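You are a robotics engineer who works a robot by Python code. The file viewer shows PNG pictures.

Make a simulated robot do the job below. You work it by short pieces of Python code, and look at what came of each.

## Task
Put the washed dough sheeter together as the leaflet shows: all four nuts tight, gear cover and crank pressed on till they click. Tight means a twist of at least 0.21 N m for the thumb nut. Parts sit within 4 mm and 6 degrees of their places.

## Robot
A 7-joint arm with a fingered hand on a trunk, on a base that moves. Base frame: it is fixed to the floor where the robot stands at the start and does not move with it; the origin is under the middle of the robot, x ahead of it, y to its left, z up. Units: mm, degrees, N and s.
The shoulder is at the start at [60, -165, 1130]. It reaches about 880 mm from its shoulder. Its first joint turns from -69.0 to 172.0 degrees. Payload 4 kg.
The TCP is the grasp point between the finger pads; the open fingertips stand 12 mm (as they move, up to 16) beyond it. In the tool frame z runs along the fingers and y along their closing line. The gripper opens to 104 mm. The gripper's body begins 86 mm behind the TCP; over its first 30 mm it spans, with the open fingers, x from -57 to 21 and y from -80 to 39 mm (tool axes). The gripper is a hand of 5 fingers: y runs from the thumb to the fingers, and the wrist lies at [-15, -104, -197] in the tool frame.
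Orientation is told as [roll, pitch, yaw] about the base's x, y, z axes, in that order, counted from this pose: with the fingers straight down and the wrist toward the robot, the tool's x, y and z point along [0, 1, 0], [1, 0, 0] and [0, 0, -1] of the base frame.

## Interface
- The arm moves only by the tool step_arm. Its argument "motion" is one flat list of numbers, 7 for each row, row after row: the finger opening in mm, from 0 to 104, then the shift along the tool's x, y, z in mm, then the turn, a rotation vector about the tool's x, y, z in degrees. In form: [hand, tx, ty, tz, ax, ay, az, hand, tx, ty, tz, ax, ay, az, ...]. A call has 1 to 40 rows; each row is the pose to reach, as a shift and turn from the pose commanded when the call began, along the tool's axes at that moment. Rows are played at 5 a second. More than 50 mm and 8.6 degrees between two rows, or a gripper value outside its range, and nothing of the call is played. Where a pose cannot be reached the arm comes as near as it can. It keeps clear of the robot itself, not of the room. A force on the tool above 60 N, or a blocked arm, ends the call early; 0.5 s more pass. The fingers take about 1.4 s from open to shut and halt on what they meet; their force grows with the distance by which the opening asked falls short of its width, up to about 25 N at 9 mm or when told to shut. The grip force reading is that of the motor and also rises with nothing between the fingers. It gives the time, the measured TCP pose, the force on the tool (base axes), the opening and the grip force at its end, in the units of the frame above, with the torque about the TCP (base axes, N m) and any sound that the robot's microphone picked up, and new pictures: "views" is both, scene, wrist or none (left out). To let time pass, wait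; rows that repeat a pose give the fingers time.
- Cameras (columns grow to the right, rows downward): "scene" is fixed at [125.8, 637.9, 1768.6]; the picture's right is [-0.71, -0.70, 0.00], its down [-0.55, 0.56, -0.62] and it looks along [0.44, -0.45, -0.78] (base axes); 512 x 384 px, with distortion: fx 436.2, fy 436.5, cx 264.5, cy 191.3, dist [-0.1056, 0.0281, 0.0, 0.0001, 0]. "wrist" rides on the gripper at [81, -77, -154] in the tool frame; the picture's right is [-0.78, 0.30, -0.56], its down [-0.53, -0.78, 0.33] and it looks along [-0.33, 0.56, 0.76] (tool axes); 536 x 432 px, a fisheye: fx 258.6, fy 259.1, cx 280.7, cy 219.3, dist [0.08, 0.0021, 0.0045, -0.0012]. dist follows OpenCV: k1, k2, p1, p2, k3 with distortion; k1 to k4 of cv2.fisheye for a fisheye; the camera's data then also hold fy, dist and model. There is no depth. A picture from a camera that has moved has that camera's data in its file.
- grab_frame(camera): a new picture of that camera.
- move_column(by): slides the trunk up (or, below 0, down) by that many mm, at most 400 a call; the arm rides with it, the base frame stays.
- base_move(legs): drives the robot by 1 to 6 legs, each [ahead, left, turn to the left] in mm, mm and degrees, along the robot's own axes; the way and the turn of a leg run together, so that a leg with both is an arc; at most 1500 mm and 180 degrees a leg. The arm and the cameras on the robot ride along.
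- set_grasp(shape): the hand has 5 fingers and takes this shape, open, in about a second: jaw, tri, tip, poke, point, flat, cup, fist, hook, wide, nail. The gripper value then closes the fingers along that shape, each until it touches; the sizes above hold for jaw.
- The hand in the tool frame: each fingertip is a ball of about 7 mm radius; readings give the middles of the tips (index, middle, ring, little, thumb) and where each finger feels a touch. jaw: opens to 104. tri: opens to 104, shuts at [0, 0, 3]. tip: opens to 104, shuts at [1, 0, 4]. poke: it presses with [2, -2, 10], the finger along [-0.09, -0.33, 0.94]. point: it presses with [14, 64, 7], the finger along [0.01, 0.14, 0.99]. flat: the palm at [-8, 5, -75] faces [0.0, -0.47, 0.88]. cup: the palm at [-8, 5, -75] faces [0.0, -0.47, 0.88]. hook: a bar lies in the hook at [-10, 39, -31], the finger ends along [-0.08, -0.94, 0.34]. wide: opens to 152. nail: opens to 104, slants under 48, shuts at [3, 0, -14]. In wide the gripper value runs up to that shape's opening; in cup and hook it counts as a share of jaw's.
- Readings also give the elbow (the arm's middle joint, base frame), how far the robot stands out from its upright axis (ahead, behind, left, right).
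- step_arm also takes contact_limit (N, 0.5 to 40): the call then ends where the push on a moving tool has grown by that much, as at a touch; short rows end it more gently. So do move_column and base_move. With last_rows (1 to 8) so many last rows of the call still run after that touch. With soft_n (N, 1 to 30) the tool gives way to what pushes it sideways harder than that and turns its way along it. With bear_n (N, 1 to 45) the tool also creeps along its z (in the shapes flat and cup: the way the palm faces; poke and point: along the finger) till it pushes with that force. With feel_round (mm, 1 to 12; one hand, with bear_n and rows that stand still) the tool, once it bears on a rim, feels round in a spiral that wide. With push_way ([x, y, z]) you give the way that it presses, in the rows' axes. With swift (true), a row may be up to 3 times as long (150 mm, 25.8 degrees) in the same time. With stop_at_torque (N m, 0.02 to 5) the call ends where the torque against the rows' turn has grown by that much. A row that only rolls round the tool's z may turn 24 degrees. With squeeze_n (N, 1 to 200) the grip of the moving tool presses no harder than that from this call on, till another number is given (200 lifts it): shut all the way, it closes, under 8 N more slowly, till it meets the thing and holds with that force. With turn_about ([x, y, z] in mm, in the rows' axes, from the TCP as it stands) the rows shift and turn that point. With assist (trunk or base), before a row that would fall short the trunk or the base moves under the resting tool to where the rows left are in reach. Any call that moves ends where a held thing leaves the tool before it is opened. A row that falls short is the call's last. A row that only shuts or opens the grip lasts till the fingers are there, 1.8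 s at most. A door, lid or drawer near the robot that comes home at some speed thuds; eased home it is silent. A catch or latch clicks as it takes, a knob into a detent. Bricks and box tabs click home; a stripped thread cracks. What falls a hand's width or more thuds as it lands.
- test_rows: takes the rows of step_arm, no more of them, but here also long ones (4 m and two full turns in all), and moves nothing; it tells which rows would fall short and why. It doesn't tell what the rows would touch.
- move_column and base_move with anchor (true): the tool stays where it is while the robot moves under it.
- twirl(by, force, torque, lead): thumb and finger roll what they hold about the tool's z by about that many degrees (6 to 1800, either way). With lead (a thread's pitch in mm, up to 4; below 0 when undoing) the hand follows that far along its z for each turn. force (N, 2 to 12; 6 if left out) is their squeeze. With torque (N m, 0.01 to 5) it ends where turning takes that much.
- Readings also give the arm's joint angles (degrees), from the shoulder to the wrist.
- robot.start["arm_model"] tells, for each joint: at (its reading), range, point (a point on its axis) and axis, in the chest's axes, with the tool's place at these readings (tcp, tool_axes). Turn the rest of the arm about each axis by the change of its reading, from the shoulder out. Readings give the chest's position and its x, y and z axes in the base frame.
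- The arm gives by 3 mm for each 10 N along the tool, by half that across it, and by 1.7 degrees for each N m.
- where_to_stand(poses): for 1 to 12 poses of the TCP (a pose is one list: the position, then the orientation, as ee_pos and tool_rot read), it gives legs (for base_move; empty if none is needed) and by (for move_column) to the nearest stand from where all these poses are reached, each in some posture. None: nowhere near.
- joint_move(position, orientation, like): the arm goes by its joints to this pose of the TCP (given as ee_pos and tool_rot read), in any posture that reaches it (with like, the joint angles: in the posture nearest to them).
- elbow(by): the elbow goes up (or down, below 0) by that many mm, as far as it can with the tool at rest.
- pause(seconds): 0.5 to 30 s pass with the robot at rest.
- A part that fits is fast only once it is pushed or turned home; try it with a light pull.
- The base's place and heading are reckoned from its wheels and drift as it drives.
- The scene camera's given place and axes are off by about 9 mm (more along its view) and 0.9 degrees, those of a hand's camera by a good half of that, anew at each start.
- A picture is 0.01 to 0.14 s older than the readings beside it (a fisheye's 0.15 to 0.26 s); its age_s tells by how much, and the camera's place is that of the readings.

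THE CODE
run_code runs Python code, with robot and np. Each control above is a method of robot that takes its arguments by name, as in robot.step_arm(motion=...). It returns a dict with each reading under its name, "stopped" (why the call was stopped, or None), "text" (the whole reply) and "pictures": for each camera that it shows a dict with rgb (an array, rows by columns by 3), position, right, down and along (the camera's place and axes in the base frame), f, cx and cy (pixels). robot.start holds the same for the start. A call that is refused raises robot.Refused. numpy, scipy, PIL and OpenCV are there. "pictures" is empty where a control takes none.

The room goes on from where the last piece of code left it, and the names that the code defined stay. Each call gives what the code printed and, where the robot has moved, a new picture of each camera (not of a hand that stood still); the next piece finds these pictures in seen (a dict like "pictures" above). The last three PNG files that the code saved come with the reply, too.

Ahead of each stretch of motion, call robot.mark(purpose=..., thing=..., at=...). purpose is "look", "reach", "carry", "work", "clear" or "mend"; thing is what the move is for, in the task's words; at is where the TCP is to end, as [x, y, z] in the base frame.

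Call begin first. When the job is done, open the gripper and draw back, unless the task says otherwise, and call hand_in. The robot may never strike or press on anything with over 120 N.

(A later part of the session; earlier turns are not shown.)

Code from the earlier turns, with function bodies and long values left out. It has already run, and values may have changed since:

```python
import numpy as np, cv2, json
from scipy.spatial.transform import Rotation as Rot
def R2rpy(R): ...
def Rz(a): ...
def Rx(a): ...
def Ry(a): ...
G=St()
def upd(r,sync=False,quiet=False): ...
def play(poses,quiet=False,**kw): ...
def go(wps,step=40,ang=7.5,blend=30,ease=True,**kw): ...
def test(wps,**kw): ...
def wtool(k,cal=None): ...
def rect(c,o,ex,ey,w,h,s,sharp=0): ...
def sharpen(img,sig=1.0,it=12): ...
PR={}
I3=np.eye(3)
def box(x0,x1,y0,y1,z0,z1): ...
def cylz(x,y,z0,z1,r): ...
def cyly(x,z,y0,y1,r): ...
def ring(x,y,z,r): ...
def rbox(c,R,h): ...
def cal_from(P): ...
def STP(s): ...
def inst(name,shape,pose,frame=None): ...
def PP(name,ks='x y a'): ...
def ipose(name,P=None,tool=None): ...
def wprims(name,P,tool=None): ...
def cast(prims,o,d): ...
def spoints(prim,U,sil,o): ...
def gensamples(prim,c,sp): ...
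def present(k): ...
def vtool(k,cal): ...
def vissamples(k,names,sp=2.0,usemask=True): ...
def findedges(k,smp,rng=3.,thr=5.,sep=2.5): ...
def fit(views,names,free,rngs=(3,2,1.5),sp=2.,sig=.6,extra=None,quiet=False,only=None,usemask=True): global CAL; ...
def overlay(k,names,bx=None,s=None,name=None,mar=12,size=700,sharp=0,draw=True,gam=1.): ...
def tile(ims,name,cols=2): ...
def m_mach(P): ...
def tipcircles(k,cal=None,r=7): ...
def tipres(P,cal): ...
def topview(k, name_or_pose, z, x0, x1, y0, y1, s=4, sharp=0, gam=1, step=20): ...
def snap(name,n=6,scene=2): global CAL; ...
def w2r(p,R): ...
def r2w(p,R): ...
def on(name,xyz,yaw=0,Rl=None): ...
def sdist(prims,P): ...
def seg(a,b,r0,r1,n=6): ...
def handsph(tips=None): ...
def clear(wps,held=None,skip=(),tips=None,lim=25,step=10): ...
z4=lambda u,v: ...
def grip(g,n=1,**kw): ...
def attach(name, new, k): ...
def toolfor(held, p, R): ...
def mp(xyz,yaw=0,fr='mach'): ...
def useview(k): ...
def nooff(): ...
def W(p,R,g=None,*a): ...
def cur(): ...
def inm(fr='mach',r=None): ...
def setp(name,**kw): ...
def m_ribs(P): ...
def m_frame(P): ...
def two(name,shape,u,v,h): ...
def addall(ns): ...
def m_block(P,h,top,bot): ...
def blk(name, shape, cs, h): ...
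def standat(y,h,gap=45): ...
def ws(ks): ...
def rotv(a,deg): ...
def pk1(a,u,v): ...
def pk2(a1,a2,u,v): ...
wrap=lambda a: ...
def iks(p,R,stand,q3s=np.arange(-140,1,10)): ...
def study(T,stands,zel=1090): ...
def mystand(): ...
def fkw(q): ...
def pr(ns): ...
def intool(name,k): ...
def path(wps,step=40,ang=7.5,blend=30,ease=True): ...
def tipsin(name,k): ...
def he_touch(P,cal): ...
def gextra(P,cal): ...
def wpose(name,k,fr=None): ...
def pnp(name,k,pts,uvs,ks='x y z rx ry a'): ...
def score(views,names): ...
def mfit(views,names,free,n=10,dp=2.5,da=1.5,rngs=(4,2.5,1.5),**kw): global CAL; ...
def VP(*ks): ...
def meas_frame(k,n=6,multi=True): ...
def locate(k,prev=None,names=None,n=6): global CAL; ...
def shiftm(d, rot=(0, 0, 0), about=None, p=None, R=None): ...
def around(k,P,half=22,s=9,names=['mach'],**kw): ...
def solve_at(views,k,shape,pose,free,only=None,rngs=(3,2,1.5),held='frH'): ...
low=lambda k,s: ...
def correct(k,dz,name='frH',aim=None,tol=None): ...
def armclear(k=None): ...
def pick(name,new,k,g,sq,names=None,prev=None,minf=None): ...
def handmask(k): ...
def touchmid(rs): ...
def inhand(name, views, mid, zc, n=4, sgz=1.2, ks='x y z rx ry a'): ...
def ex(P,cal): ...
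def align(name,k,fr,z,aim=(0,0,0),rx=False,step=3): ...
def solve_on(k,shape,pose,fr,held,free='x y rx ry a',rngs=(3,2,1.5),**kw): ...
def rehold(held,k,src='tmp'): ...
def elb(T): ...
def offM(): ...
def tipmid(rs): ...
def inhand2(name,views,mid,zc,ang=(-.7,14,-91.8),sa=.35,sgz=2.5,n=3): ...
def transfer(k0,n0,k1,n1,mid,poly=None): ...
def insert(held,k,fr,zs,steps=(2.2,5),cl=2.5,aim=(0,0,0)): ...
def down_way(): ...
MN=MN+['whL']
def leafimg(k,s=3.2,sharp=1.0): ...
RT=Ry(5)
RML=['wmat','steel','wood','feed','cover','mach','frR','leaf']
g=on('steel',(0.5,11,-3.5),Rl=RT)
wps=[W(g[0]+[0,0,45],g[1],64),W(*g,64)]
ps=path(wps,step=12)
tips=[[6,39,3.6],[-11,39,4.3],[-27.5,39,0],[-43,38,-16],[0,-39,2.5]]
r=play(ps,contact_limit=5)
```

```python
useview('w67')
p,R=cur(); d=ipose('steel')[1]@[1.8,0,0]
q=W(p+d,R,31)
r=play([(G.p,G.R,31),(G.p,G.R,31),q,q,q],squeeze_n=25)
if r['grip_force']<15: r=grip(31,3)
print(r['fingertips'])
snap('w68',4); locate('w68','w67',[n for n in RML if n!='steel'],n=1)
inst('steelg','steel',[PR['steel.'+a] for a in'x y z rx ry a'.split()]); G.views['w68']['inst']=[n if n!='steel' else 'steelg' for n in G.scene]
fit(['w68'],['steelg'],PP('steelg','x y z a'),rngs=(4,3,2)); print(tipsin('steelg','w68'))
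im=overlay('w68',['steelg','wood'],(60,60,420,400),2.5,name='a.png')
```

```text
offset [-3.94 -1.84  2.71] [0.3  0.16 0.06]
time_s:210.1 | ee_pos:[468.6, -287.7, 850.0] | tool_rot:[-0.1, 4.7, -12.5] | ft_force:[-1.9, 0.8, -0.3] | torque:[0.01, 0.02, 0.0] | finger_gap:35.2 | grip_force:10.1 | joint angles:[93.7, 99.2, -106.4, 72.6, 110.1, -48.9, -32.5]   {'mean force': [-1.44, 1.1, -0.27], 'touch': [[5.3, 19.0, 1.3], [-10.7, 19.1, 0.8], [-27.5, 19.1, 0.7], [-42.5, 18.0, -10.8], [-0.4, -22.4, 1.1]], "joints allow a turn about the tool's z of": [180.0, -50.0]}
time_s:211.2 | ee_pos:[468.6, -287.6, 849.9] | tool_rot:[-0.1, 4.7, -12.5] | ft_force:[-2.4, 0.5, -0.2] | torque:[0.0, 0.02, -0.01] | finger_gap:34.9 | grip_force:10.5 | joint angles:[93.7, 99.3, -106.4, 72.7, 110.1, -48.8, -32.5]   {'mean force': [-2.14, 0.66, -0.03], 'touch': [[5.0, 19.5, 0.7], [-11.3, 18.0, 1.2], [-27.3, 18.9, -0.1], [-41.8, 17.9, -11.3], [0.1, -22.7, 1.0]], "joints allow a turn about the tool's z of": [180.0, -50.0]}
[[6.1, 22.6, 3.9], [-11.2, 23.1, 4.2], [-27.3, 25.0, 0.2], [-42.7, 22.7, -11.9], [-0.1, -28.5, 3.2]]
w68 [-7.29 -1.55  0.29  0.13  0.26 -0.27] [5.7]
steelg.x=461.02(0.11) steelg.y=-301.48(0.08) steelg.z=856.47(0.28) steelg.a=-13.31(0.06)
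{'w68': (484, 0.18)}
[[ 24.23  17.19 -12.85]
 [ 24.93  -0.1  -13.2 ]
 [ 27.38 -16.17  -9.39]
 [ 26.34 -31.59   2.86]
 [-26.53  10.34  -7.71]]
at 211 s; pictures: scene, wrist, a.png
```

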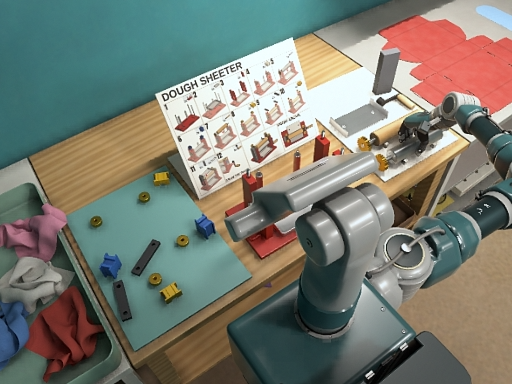

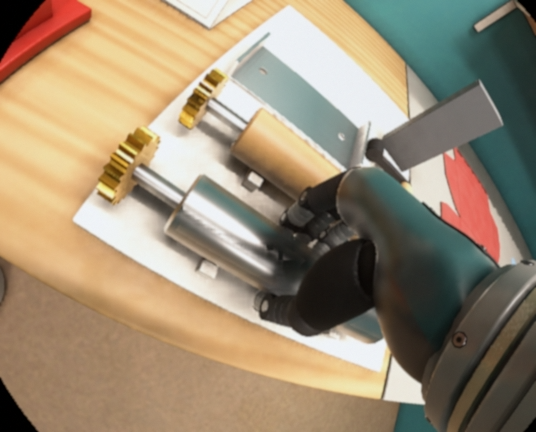

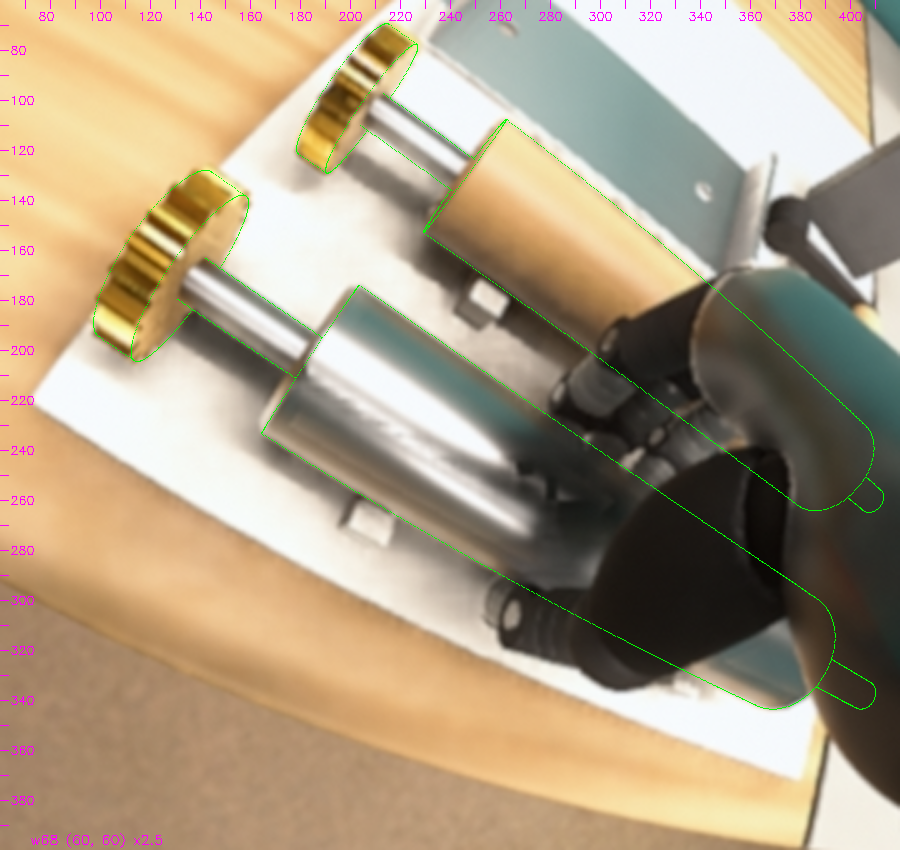

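```python
robot.mark(purpose='carry',thing='steel roller',at=list(map(float,W(*on('mach',(0,11,75),Rl=RT))[0])))
r=grip(25,3,squeeze_n=25)
print(r['fingertips'])
if r['grip_force']>17:
    r=go([(G.p+[0,0,25],G.R,25)],step=6,ease=False)
    print(r['fingertips'])
    snap('w69',4); locate('w69','w68',[n for n in RML if n!='steel'],n=1)
    attach('steelg','rH','w68'); G.scene=[n for n in G.scene if n!='steel']; G.views['w69']['inst']=list(G.scene)
    print([round(PR[a],2) for a in PP('rH','x y z rx ry a')])
    im=overlay('w69',['rH','wood'],(60,60,420,400),2.5,name='a.png')
```

```text
time_s:212.3 | ee_pos:[468.0, -287.1, 849.5] | tool_rot:[-0.2, 4.7, -12.4] | ft_force:[-2.1, 0.6, -0.1] | torque:[-0.04, -0.02, 0.1] | finger_gap:30.7 | grip_force:18.2 | joint angles:[93.7, 99.3, -106.4, 72.7, 110.1, -48.8, -32.7]   {'mean force': [-2.33, 0.69, 0.27], 'touch': [[6.3, 19.1, 1.1], [-11.0, 18.1, 2.3], [-27.4, 18.8, -0.4], [-43.5, 17.9, -10.9], [-0.4, -23.2, -0.4]], "joints allow a turn about the tool's z of": [180.0, -50.0]}
[[6.1, 21.3, 4.2], [-11.4, 22.1, 4.3], [-27.2, 23.5, -0.7], [-42.7, 22.7, -11.9], [0.3, -25.6, 3.7]]
time_s:213.8 | ee_pos:[469.1, -286.6, 873.6] | tool_rot:[0.0, 4.7, -12.5] | ft_force:[-0.4, 0.2, -9.1] | torque:[0.05, -0.01, -0.01] | finger_gap:30.5 | grip_force:18.2 | joint angles:[94.3, 100.3, -101.9, 74.0, 107.0, -53.2, -30.1]   {'touch': [[6.1, 19.4, 1.0], [-11.5, 19.0, 2.2], [-27.7, 19.3, 0.1], [-42.1, 17.9, -10.5], [-0.8, -21.5, 2.6]], "joints allow a turn about the tool's z of": [180.0, -60.0]}
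[[6.1, 22.4, 4.0], [-10.7, 23.6, 4.5], [-28.4, 23.5, 1.5], [-42.7, 22.7, -11.9], [0.3, -25.6, 3.7]]
w69 [-7.49 -1.55  0.55  0.12  0.32 -0.24] [5.7]
[-2.88, -10.78, 6.78, 0.04, -5.0, -0.74]
at 214 s; pictures: scene, wrist, a.png
```

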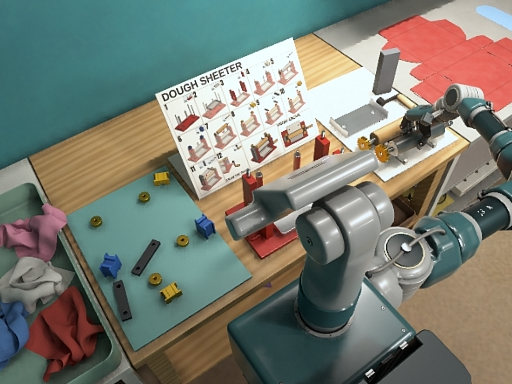

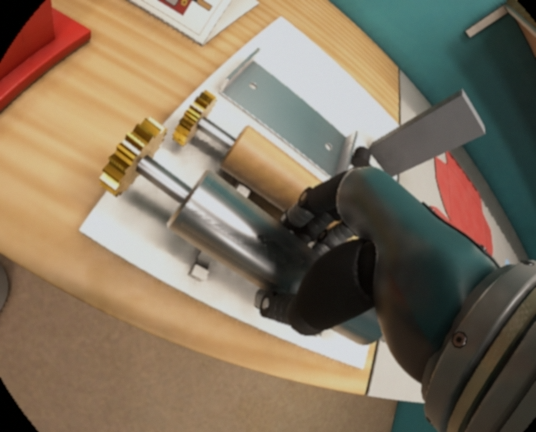

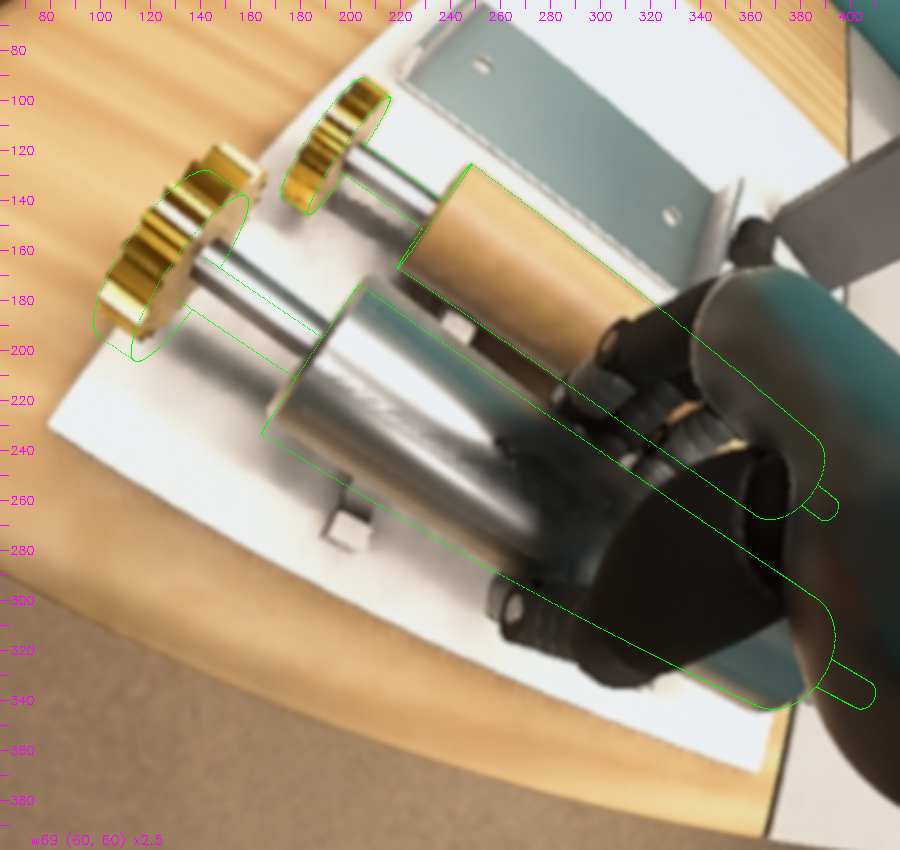

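```python
def inroll(name,views,free='x y z rx a',rngs=(8,5,3,2,1.5)):
    tips=np.mean([G.views[k]['r']['fingertips'] for k in views],0)
    def ex(P,cal):
        p,R=ipose(name,P,(np.zeros(3),I3)); t=(tips-p)@R; d=np.hypot(t[:,0],t[:,2])
        return [(d[:3].mean()-d[4])/1.0,(d[[0,1,2,4]].mean()-27.2)/1.0]
    fit(views,[name],PP(name,free),rngs=rngs,extra=ex)
    p,R=ipose(name,PR,(np.zeros(3),I3)); t=(tips-p)@R; print(t,np.hypot(t[:,0],t[:,2]))
setp('rH',a=-3.2,x=-2.5)
inroll('rH',['w69'])
im=overlay('w69',['rH'],(60,60,420,400),2.5,name='a.png')
print(wpose('rH','w69'))
c0=cur(); offM()
a=toolfor('rH',*mp((0,0,215))); b_=toolfor('rH',*mp((0,0,175)))
print(R2rpy(a[1]))
# keep the roller's roll as it lay
wps=[(G.p+[0,0,120],G.R,25),W(*toolfor('rH',*mp((-20,-260,222)))),W(*a),W(*b_)]
clear(wps,held='rH',lim=25); test(wps+[W(*toolfor('rH',*mp((0,0,78))))])
```

```text
rH.x=-1.37(0.14) rH.y=-9.94(0.10) rH.z=5.29(0.31) rH.rx=1.65(0.17) rH.a=-2.76(0.08)
{'w69': (454, 0.36)}
[[ 22.08  16.84 -11.75]
 [ 24.03   0.1  -11.94]
 [ 25.05 -17.49  -8.51]
 [ 26.1  -31.42   5.26]
 [-25.38   8.86  -7.06]] [25.01 26.83 26.45 26.63 26.35]
[ 462.83 -300.69  879.98    1.53    0.02  -15.35]
[-1.41  5.07 -8.58]
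clearance {'mach/held': (17.3, '59/59'), 'frR/held': (10.3, '59/59'), 'frL/held': (9.3, '59/59')}
every row is in reach
fingertips at the last pose, as now bent (base frame): [[606.0, 110.0, 901.0], [603.0, 93.0, 901.0], [602.0, 76.0, 905.0], [600.0, 62.0, 918.0], [557.0, 111.0, 906.0]]
at 214 s; pictures: scene, wrist, a.png
```

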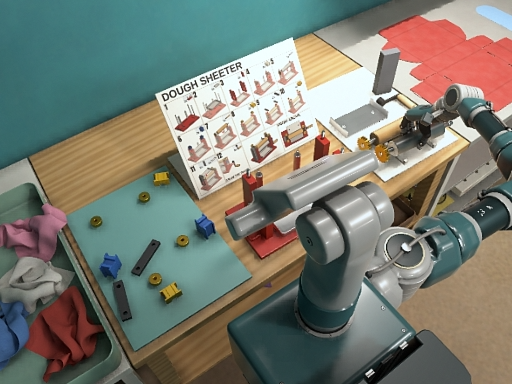

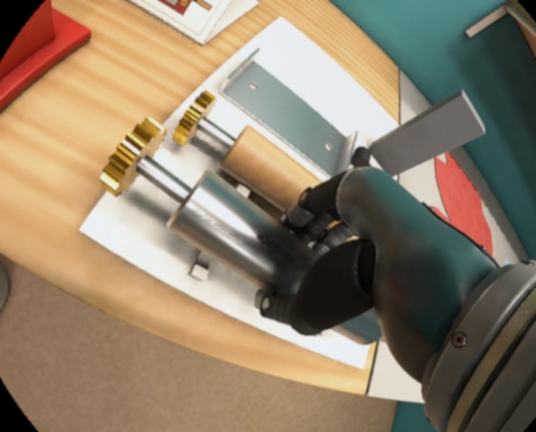

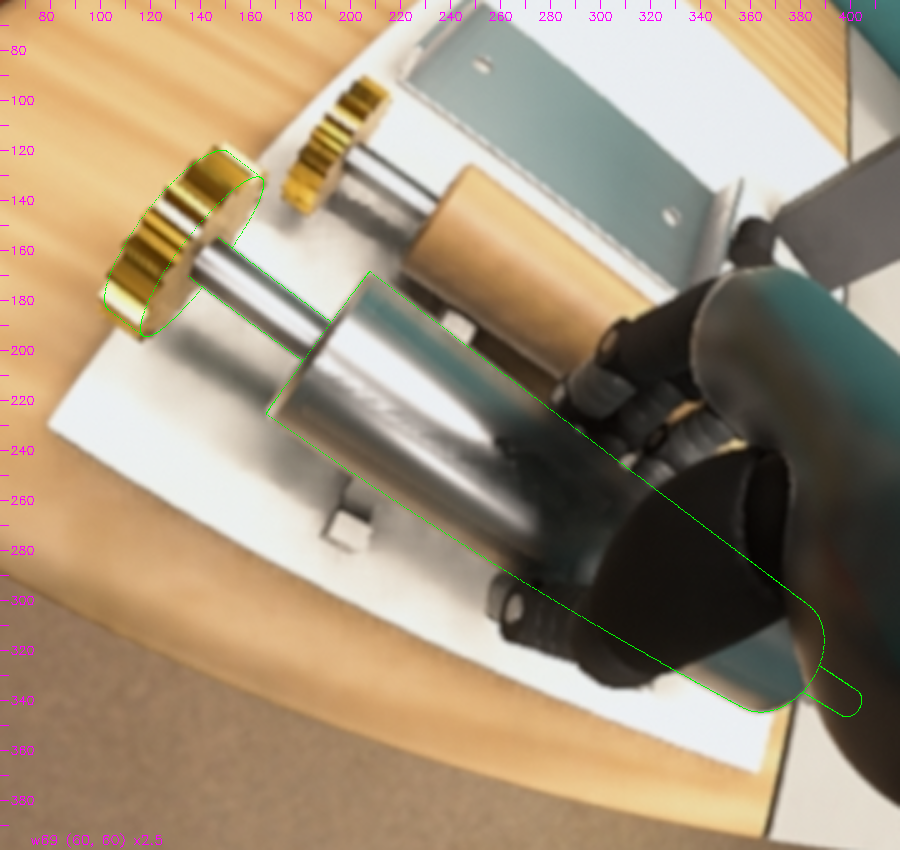

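```python
b_=toolfor('rH',*mp((0,0,185))); wps[-1]=W(*b_)
r=go(wps,step=28)
print(r['fingertips'],r['elbow'])
snap('w70',6); locate('w70',None,MN,n=6); inroll('rH',['w70'],rngs=(4,3,2,1.5)); print(wpose('rH','w70','mach'))
im=overlay('w70',['rH','frL','frR','mach','whL'],(20,20,460,420),2.2,name='a.png')
```

```text
time_s:218.6 | ee_pos:[583.8, 107.9, 1013.6] | tool_rot:[-1.3, 5.3, -8.6] | ft_force:[-0.3, -0.1, -8.3] | torque:[0.08, 0.0, 0.01] | finger_gap:30.5 | grip_force:16.4 | joint angles:[103.8, 79.9, -86.0, 131.8, 78.1, -82.1, 50.5]   {'touch': [[5.8, 18.3, 1.5], [-11.0, 18.6, 2.1], [-26.8, 18.3, 0.4], [-43.5, 16.8, -10.9], [-0.9, -22.1, -0.2]], "joints allow a turn about the tool's z of": [130.0, -210.0]}
[[6.4, 22.2, 3.8], [-10.7, 23.6, 4.5], [-27.5, 24.0, 1.2], [-43.7, 22.2, -11.7], [0.3, -25.6, 3.7]] [251.5, -86.8, 1156.6]
w70 [-4.7  -2.37  6.36  0.01  0.24 -0.2 ] [5.46, 5.43, 4.41, 3.82, 3.64, 3.45]
rH.x=-0.96(0.20) rH.y=-10.27(0.16) rH.z=5.71(0.46) rH.rx=0.92(0.24) rH.a=-3.11(0.13)
{'w70': (335, 0.7)}
[[ 21.31  17.72 -11.7 ]
 [ 23.56   0.71 -12.32]
 [ 25.16 -15.99  -8.88]
 [ 25.37 -32.06   4.31]
 [-25.9    9.1   -7.33]] [24.31 26.59 26.68 25.73 26.92]
[  0.44  -1.15 192.47  -0.65   0.4   -0.4 ]
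at 219 s; pictures: scene, wrist, a.png
```

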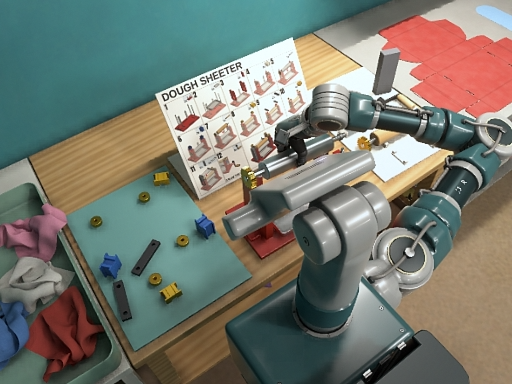

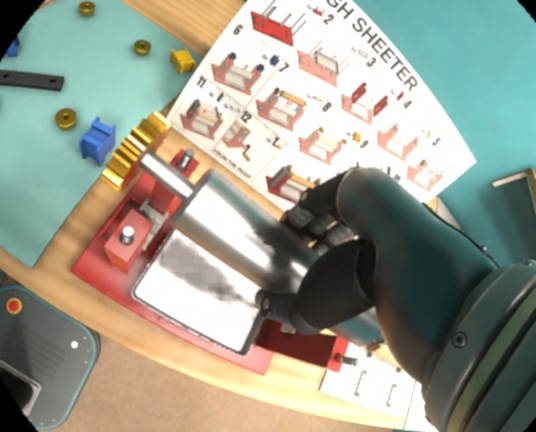

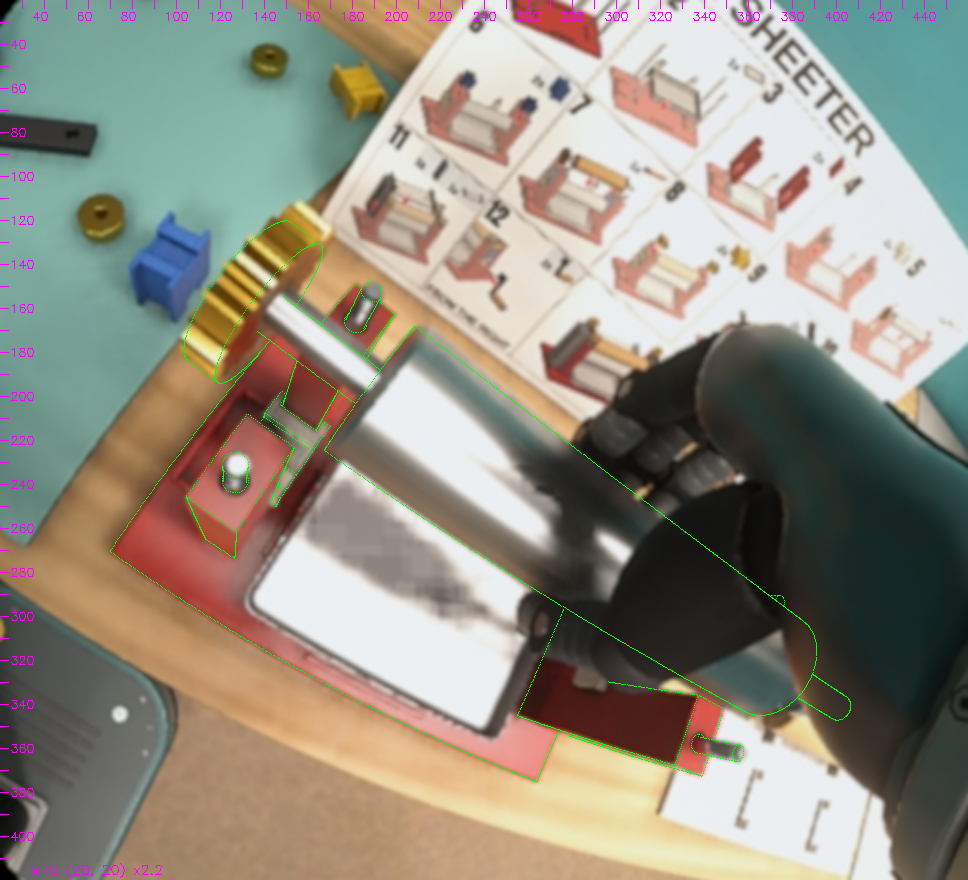

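```python
def inroll(name,views,free='x y z rx a',rngs=(5,3,2),n=8,dp=1,da=1):
    tips=np.mean([G.views[k]['r']['fingertips'] for k in views],0)
    def ex(P,cal):
        p,R=ipose(name,P,(np.zeros(3),I3)); t=(tips-p)@R; d=np.hypot(t[:,0],t[:,2])
        return [(d[:3].mean()-d[4])/1.0,(d[[0,1,2,4]].mean()-26.7)/1.0]
    mfit(views,[name],PP(name,free),n=n,dp=dp,da=da,rngs=rngs,extra=ex)
    p,R=ipose(name,PR,(np.zeros(3),I3)); t=(tips-p)@R; print(t,np.hypot(t[:,0],t[:,2]))
setp('rH',rx=2.5,a=-3.8)
inroll('rH',['w70']); print(wpose('rH','w70','mach'))
im=overlay('w70',['rH','frL','frR','mach','whL'],(80,90,420,380),3,name='a.png')
```

```text
rH.x=-1.69(0.16) rH.y=-10.51(0.13) rH.z=4.72(0.31) rH.rx=4.84(0.19) rH.a=-3.38(0.09)
{'w70': (534, 0.41)}
scores [np.float32(4.73), np.float32(4.72), np.float32(4.69), np.float32(4.68), np.float32(4.67), np.float32(4.65)]
[[ 22.02  17.34 -11.98]
 [ 24.36   0.33 -11.45]
 [ 26.03 -16.09  -6.88]
 [ 26.32 -31.22   7.37]
 [-25.15   8.82  -7.02]] [25.07 26.92 26.93 27.33 26.11]
[ -0.37  -1.44 191.56   3.24   0.39  -0.68]
at 219 s; pictures: a.png
```

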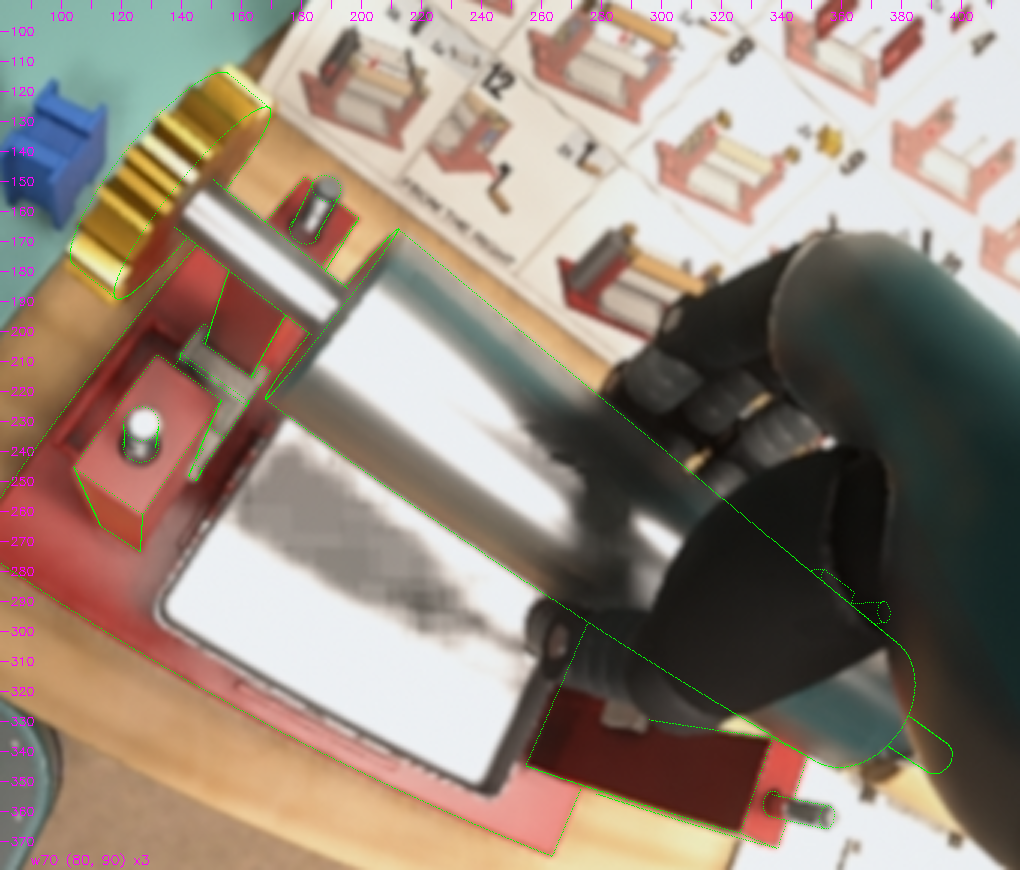

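```python
useview('w70')
wps=[W(*toolfor('rH',*mp((0,0,178))),21),W(*toolfor('rH',*mp((0,0,118))),21)]
clear(wps,held='rH',lim=12)
r=go(wps,step=5,ang=1.2,ease=False,blend=0,contact_limit=5)
print(r['fingertips'])
snap('w71',6); locate('w71','w70',MN,n=3); inroll('rH',['w71'],n=5); print(wpose('rH','w71','mach'))
im=overlay('w71',['rH','frL','frR','mach','whL'],(60,70,420,380),3,name='a.png')
```

```text
offset [-2.22 -0.81  7.1 ] [ 0.19  0.38 -0.06]
clearance {'frR/held': (9.1, '3/8'), 'frL/held': (6.7, '6/8'), 'whR/held': (9.5, '8/8'), 'whL/held': (8.0, '8/8')}
time_s:222.0 | ee_pos:[581.6, 108.7, 940.7] | tool_rot:[-4.7, 4.9, -8.0] | ft_force:[-0.5, 0.0, -9.6] | torque:[0.01, -0.04, -0.01] | finger_gap:28.6 | grip_force:21.7 | joint angles:[94.1, 80.1, -91.4, 135.2, 63.6, -75.7, 54.4]   {'touch': [[6.0, 17.7, 1.8], [-11.4, 19.3, 1.6], [-26.9, 18.7, 0.7], [-43.0, 16.7, -10.9], [0.1, -21.9, -0.1]], "joints allow a turn about the tool's z of": [110.0, -220.0]}
[[6.4, 22.2, 3.8], [-10.7, 23.6, 4.5], [-28.6, 23.9, 1.4], [-43.0, 20.0, -12.0], [-0.5, -25.7, 2.4]]
w71 [-2.6  -0.91  2.68  0.09  0.18 -0.24] [5.57, 5.48, 5.2]
rH.x=-1.72(0.18) rH.y=-11.91(0.08) rH.z=6.10(0.25) rH.rx=7.76(0.14) rH.a=-3.64(0.11)
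{'w71': (469, 0.53)}
scores [np.float32(4.29), np.float32(3.85), np.float32(3.84), np.float32(3.79), np.float32(3.73)]
[[ 21.76  18.02 -14.41]
 [ 24.18   1.07 -13.02]
 [ 25.88 -16.21  -7.68]
 [ 24.08 -28.86   7.78]
 [-25.3    8.92  -7.59]] [26.1  27.46 26.99 25.31 26.42]
[  0.52  -0.52 115.72   2.85  -0.26  -0.03]
at 222 s; pictures: scene, wrist, a.png
```

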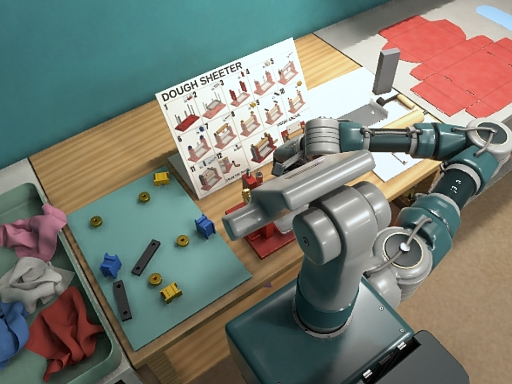

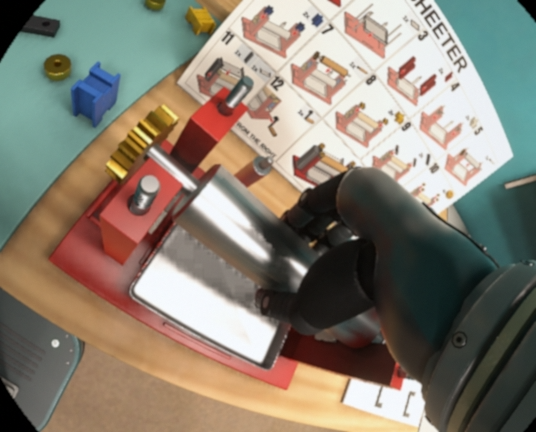

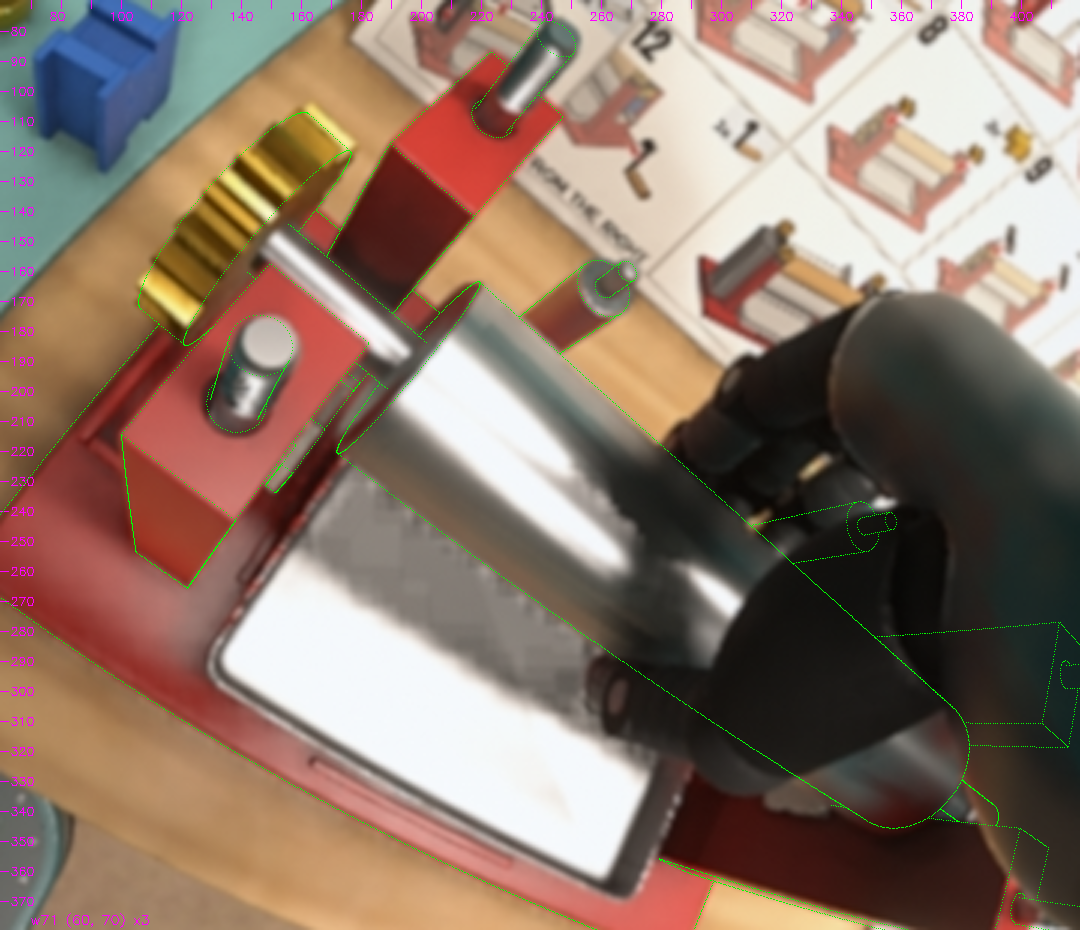

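```python
useview('w71')
def mpr(xyz,rot,fr='mach'):
    p,R=ipose(fr); return p+R@np.array(xyz,float),R@Rot.from_euler('xyz',rot,degrees=True).as_matrix()
wps=[W(*toolfor('rH',*mpr((0,0,104),(-.5,0,0))),21),W(*toolfor('rH',*mpr((0,0,76),(-.8,0,0))),21)]
r=go(wps,step=4,ang=1.2,ease=False,blend=0,contact_limit=7)
print(r['fingertips'])
snap('w72',6); locate('w72','w71',MN,n=3); inroll('rH',['w72'],n=5); print(wpose('rH','w72','mach'))
im=overlay('w72',['rH','frL','frR','mach','whL'],(60,70,420,380),3,name='a.png')
```

```text
offset [-1.75 -0.13  3.33] [0.1  0.15 0.17]
time_s:224.8 | ee_pos:[582.7, 108.4, 908.4] | tool_rot:[-8.4, 5.4, -8.2] | ft_force:[1.3, 0.1, -7.3] | torque:[0.0, -0.02, -0.01] | finger_gap:27.8 | grip_force:20.7 | joint angles:[89.6, 77.6, -93.9, 135.4, 55.6, -76.2, 57.4] | STOP: stopped in row 11: the force on the tool changed by as much as was asked; the commanded pose now lies on the row's line, as far along as the tool got {'touch': [[7.1, 18.7, 0.6], [-11.0, 18.7, 1.7], [-27.9, 18.9, -0.1], [-41.6, 16.7, -10.7], [-1.7, -22.3, -0.5]], "joints allow a turn about the tool's z of": [110.0, -230.0], 'stopped in row 11': "the force on the tool changed by as much as was asked; the commanded pose now lies on the row's line, as far along as the tool got"}
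[[7.1, 21.8, 4.5], [-11.4, 22.3, 5.6], [-28.6, 23.9, 1.4], [-42.6, 21.5, -11.9], [-0.5, -25.7, 2.4]]
w72 [-2.01 -2.25 -0.29  0.01  0.17 -0.28] [5.38, 4.9, 4.65]
rH.x=-2.38(0.15) rH.y=-11.67(0.08) rH.z=6.01(0.22) rH.rx=8.72(0.13) rH.a=-3.85(0.10)
{'w72': (352, 0.25)}
scores [np.float32(4.55), np.float32(4.48), np.float32(4.47), np.float32(4.45), np.float32(4.44)]
[[ 21.86  18.23 -15.41]
 [ 23.5   -0.18 -13.85]
 [ 26.61 -16.43  -7.36]
 [ 26.32 -28.37   8.  ]
 [-24.66   8.51  -7.67]] [26.74 27.28 27.61 27.51 25.82]
[ 1.07 -0.81 80.68 -0.01  0.07 -0.19]
at 225 s; pictures: scene, wrist, a.png
```

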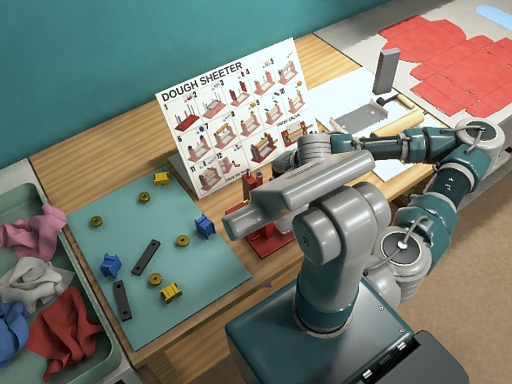

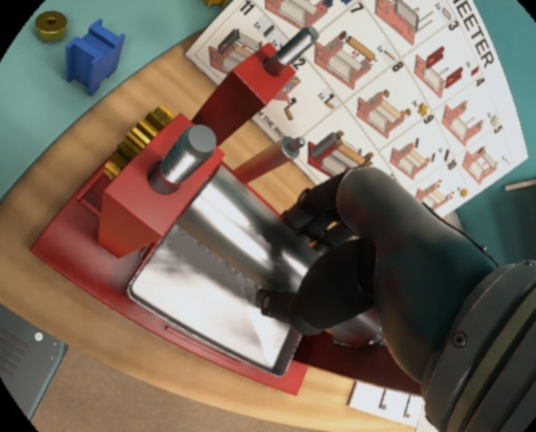

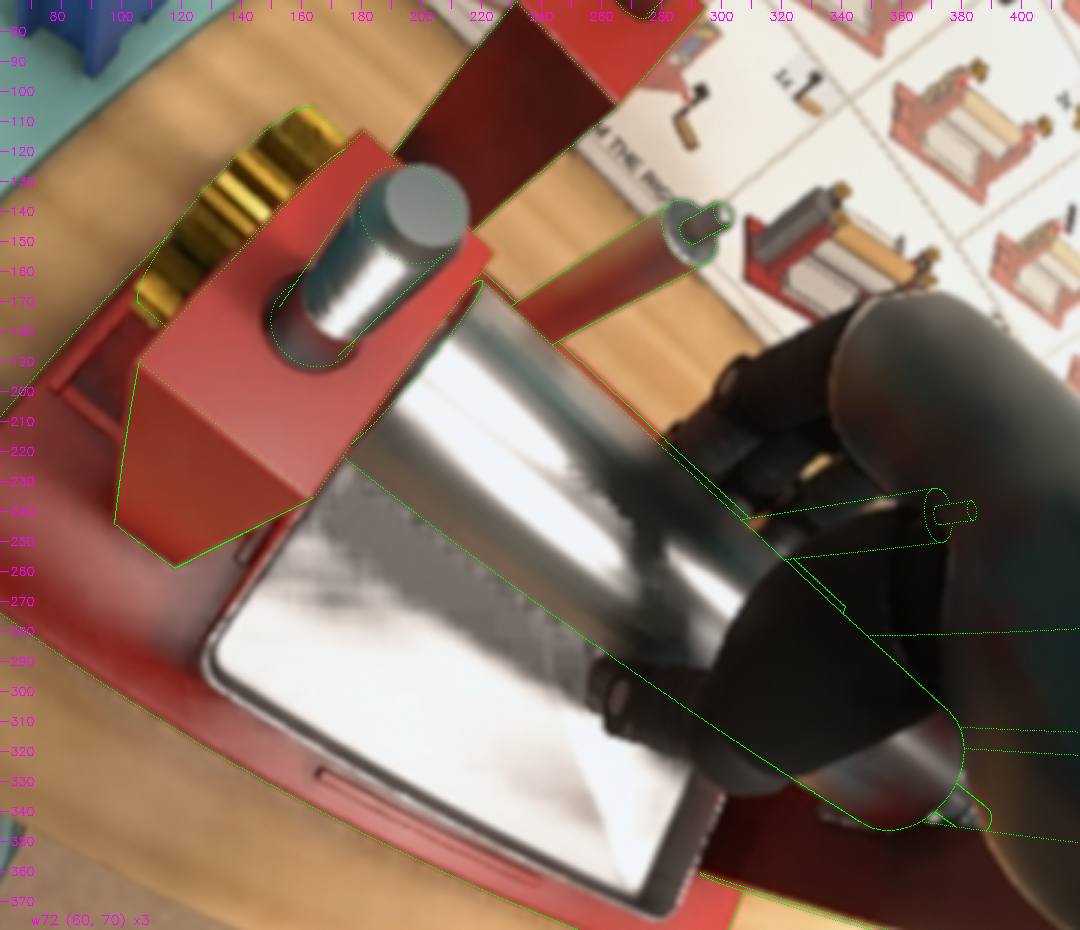

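```python
r54=G.views['w54']['r']; tp,tR=wtool('w54'); p,R=ipose('frR'); print((tp+tR@np.array(r54['touch'][2])-p)@R,(tp-p)@R)
tp,tR=wtool('w55'); print((tp+tR@np.array(G.views['w55']['r']['touch'][2])-p)@R)
inst('steelM','steel',[.5,-.8,80.8,0,0,0],'mach')
T46=G.views['w57']['r']['fingertips']; print(T46)
sv=(G.p.copy(),G.R.copy(),G.off); nooff()
def clear_at(T,tips,lim=30,skip=(),held=None):
    sp,sR=G.p,G.R; q=W(T[0]+[0,0,60],T[1]); G.p,G.R=q[0],q[1]; clear([W(*T)],tips=tips,lim=lim,skip=('rH',)+tuple(skip),held=held); G.p,G.R=sp,sR
for t in(-15,-5,0,5,10,15):
    T=on('bl1',(-.9,0,38.5),Rl=Rz(90)@Rx(t)); print(t,np.round(T[0]+T[1]@[-15,-104,-197]),end=' '); clear_at(T,T46)
    c=[x for x in iks(*T,mystand()) if x[0][5]<0 and x[0][4]>0 and x[2][2]>1090]
    print('    ',[(np.round(x[0]).astype(int).tolist(),round(x[1]),np.round(x[2]).astype(int).tolist()) for x in sorted(c,key=lambda x:-x[1])[:2]])
G.off=sv[2]
```

```text
[ 17.58   5.15 158.97] [ -0.79   2.49 113.75]
[ 17.9   11.84 150.63]
[[9.0, 28.6, 3.9], [-9.1, 29.9, 3.4], [-23.8, -7.2, -55.1], [-36.0, -7.8, -62.3], [-0.4, -30.8, 2.4]]
-15 [ 646.  205. 1061.] clearance {'mach/palm': (-4.5, '6/6'), 'mach/cam': (-9.6, '6/6'), 'gmat/fing': (25.4, '6/6'), 'gmat/thumb': (29.6, '6/6'), 'nutA/fing': (23.7, '6/6'), 'bl1/fing': (7.5, '5/6'), 'bl1/thumb': (9.2, '6/6'), 'frL/palm': (16.9, '6/6'), 'frL/cam': (-8.4, '6/6')}
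     [([95, 46, -110, 109, 108, -37, -54], 35, [443, -26, 1152]), ([87, 48, -100, 109, 102, -43, -52], 35, [437, -30, 1122])]
-5 [ 681.  205. 1064.] clearance {'mach/palm': (11.6, '6/6'), 'mach/cam': (-0.6, '6/6'), 'gmat/fing': (26.8, '6/6'), 'gmat/thumb': (29.4, '6/6'), 'nutA/fing': (22.4, '6/6'), 'bl1/fing': (7.5, '5/6'), 'bl1/thumb': (9.2, '6/6'), 'frL/palm': (25.9, '6/6'), 'frL/cam': (11.3, '6/6')}
     [([88, 44, -100, 102, 113, -51, -55], 42, [456, -16, 1125]), ([81, 44, -90, 102, 107, -56, -52], 42, [451, -17, 1095])]
0 [ 698.  205. 1064.] clearance {'mach/palm': (22.6, '6/6'), 'mach/cam': (12.9, '6/6'), 'gmat/fing': (27.6, '6/6'), 'gmat/thumb': (29.4, '6/6'), 'nutA/fing': (21.8, '6/6'), 'bl1/fing': (7.5, '5/6'), 'bl1/thumb': (9.2, '6/6'), 'frL/cam': (20.4, '6/6')}
     [([81, 42, -90, 97, 112, -60, -53], 47, [460, -9, 1095]), ([88, 42, -100, 97, 118, -55, -56], 46, [465, -8, 1125])]
5 [ 715.  205. 1062.] clearance {'mach/cam': (18.4, '6/6'), 'gmat/fing': (27.3, '6/6'), 'gmat/thumb': (29.4, '6/6'), 'nutA/fing': (21.3, '6/6'), 'bl1/fing': (7.5, '5/6'), 'bl1/thumb': (9.2, '6/6'), 'frL/cam': (27.7, '6/6')}
     [([81, 40, -90, 93, 115, -64, -54], 49, [470, 0, 1094]), ([88, 40, -100, 93, 122, -59, -57], 42, [475, 1, 1124])]
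10 [ 732.  204. 1058.] clearance {'mach/cam': (16.5, '6/6'), 'gmat/fing': (26.6, '6/6'), 'gmat/thumb': (29.4, '6/6'), 'nutA/fing': (20.8, '6/6'), 'bl1/fing': (7.5, '5/6'), 'bl1/thumb': (9.2, '6/6')}
     [([81, 38, -90, 89, 119, -68, -54], 45, [479, 9, 1092]), ([88, 37, -100, 89, 126, -63, -57], 38, [484, 10, 1122])]
15 [ 748.  204. 1053.] clearance {'mach/cam': (19.1, '6/6'), 'gmat/fing': (25.9, '6/6'), 'gmat/thumb': (29.4, '6/6'), 'nutA/fing': (20.4, '6/6'), 'bl1/fing': (7.5, '6/6'), 'bl1/thumb': (9.2, '6/6')}
     [([87, 35, -100, 84, 129, -68, -57], 35, [493, 21, 1119]), ([94, 34, -110, 84, 137, -64, -62], 27, [499, 26, 1148])]
at 225 s; pictures: none, as the robot has not moved
```

```python
useview('w72')
q=W(*shiftm((-.5,0,-2.2)),21)
r=play([q])
robot.mark(purpose='clear',thing='steel roller',at=list(map(float,G.p+[0,0,140])))
r=grip(58,3)
G.scene=[n for n in G.scene if n!='rH']+['steelM']
snap('w73',6); locate('w73','w72',MN,n=2); mfit(['w73'],['steelM'],PP('steelM','x y z rx a'),n=4,dp=.7,da=.5,rngs=(3,2))
im=overlay('w73',['steelM','frL','frR','mach','whL'],(60,70,420,380),3,name='a.png')
```

```text
offset [-1.69 -1.76 -1.62] [ 0.02  0.18 -0.32]
time_s:225.4 | ee_pos:[582.2, 108.7, 908.1] | tool_rot:[-8.4, 5.3, -8.2] | ft_force:[0.2, 0.0, -2.3] | torque:[0.02, 0.02, 0.01] | finger_gap:27.9 | grip_force:18.8 | joint angles:[89.4, 77.7, -93.9, 135.5, 55.5, -76.1, 57.4]   {'touch': [[6.9, 19.3, 1.4], [-11.3, 18.2, 1.8], [-27.3, 18.8, -0.1], [-42.6, 15.7, -11.2], [-1.2, -22.2, 0.3]], "joints allow a turn about the tool's z of": [110.0, -230.0]}
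time_s:228.0 | ee_pos:[582.2, 108.7, 908.7] | tool_rot:[-8.4, 5.4, -8.3] | ft_force:[-0.2, 0.8, 0.2] | torque:[0.0, -0.01, -0.02] | finger_gap:58.5 | grip_force:0.1 | joint angles:[89.4, 77.6, -93.8, 135.4, 55.6, -76.2, 57.4]   {'mean force': [0.13, -0.1, -1.42], "joints allow a turn about the tool's z of": [110.0, -230.0]}
w73 [-2.28 -2.16 -0.33  0.01  0.05 -0.24] [5.39, 3.98]
steelM.x=0.24(0.13) steelM.y=-0.88(0.08) steelM.z=80.64(0.23) steelM.rx=-0.01(0.13) steelM.a=-0.07(0.09)
{'w73': (389, 0.25)}
scores [np.float32(4.5), np.float32(4.49), np.float32(4.48), np.float32(4.4)]
at 228 s; pictures: scene, wrist, a.png
```

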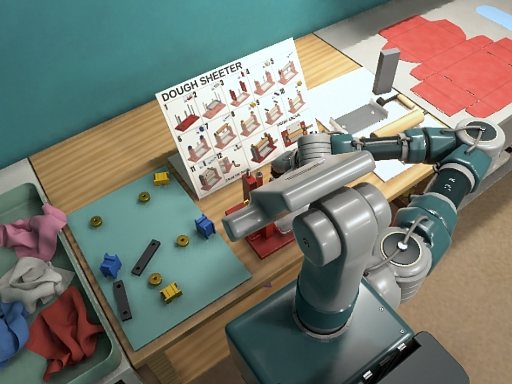

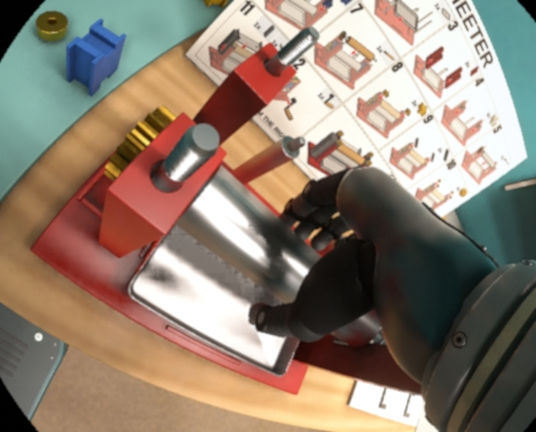

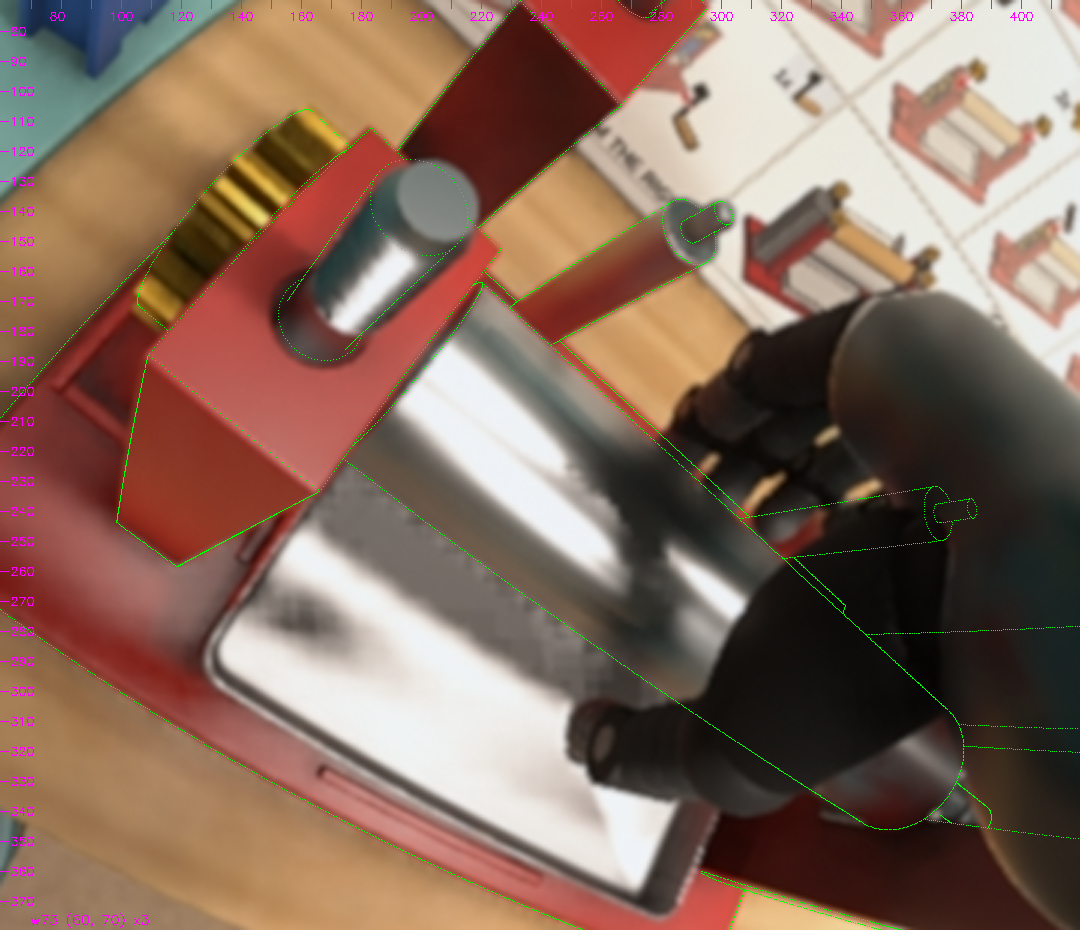

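```python
c0=cur(); nooff()
BT0=Rz(90)@Rx(2)
g=on('bl1',(-.9,0,38.5),Rl=BT0); pre=(g[0]+[0,0,75],g[1])
m1=on('mach',(0,11,120),Rl=Ry(5)@Rx(-8)); 
m2=on('mach',(10,60,222),Rl=Rz(25)); m3=(np.array([684,312,1040.]),g[1])
wps=[(G.p+[0,0,100],G.R,58),W(*m2,58),W(*m3,58),W(*pre,58)]
test(wps); clear(wps,lim=25)
T104=[[6,59,3],[-11,59,4],[-28,60,0],[-43,57,-19],[0,-60,2]]; clear_at(pre,T104)
```

```text
every row is in reach
fingertips at the last pose, as now bent (base frame): [[675.0, 348.0, 937.0], [693.0, 348.0, 936.0], [710.0, 348.0, 939.0], [725.0, 350.0, 951.0], [681.0, 275.0, 937.0]]
clearance {'mach/fing': (24.7, '1/53'), 'steelM/fing': (8.4, '2/53'), 'steelM/thumb': (4.7, '1/53')}
clearance {}
at 228 s; pictures: scene, wrist
```

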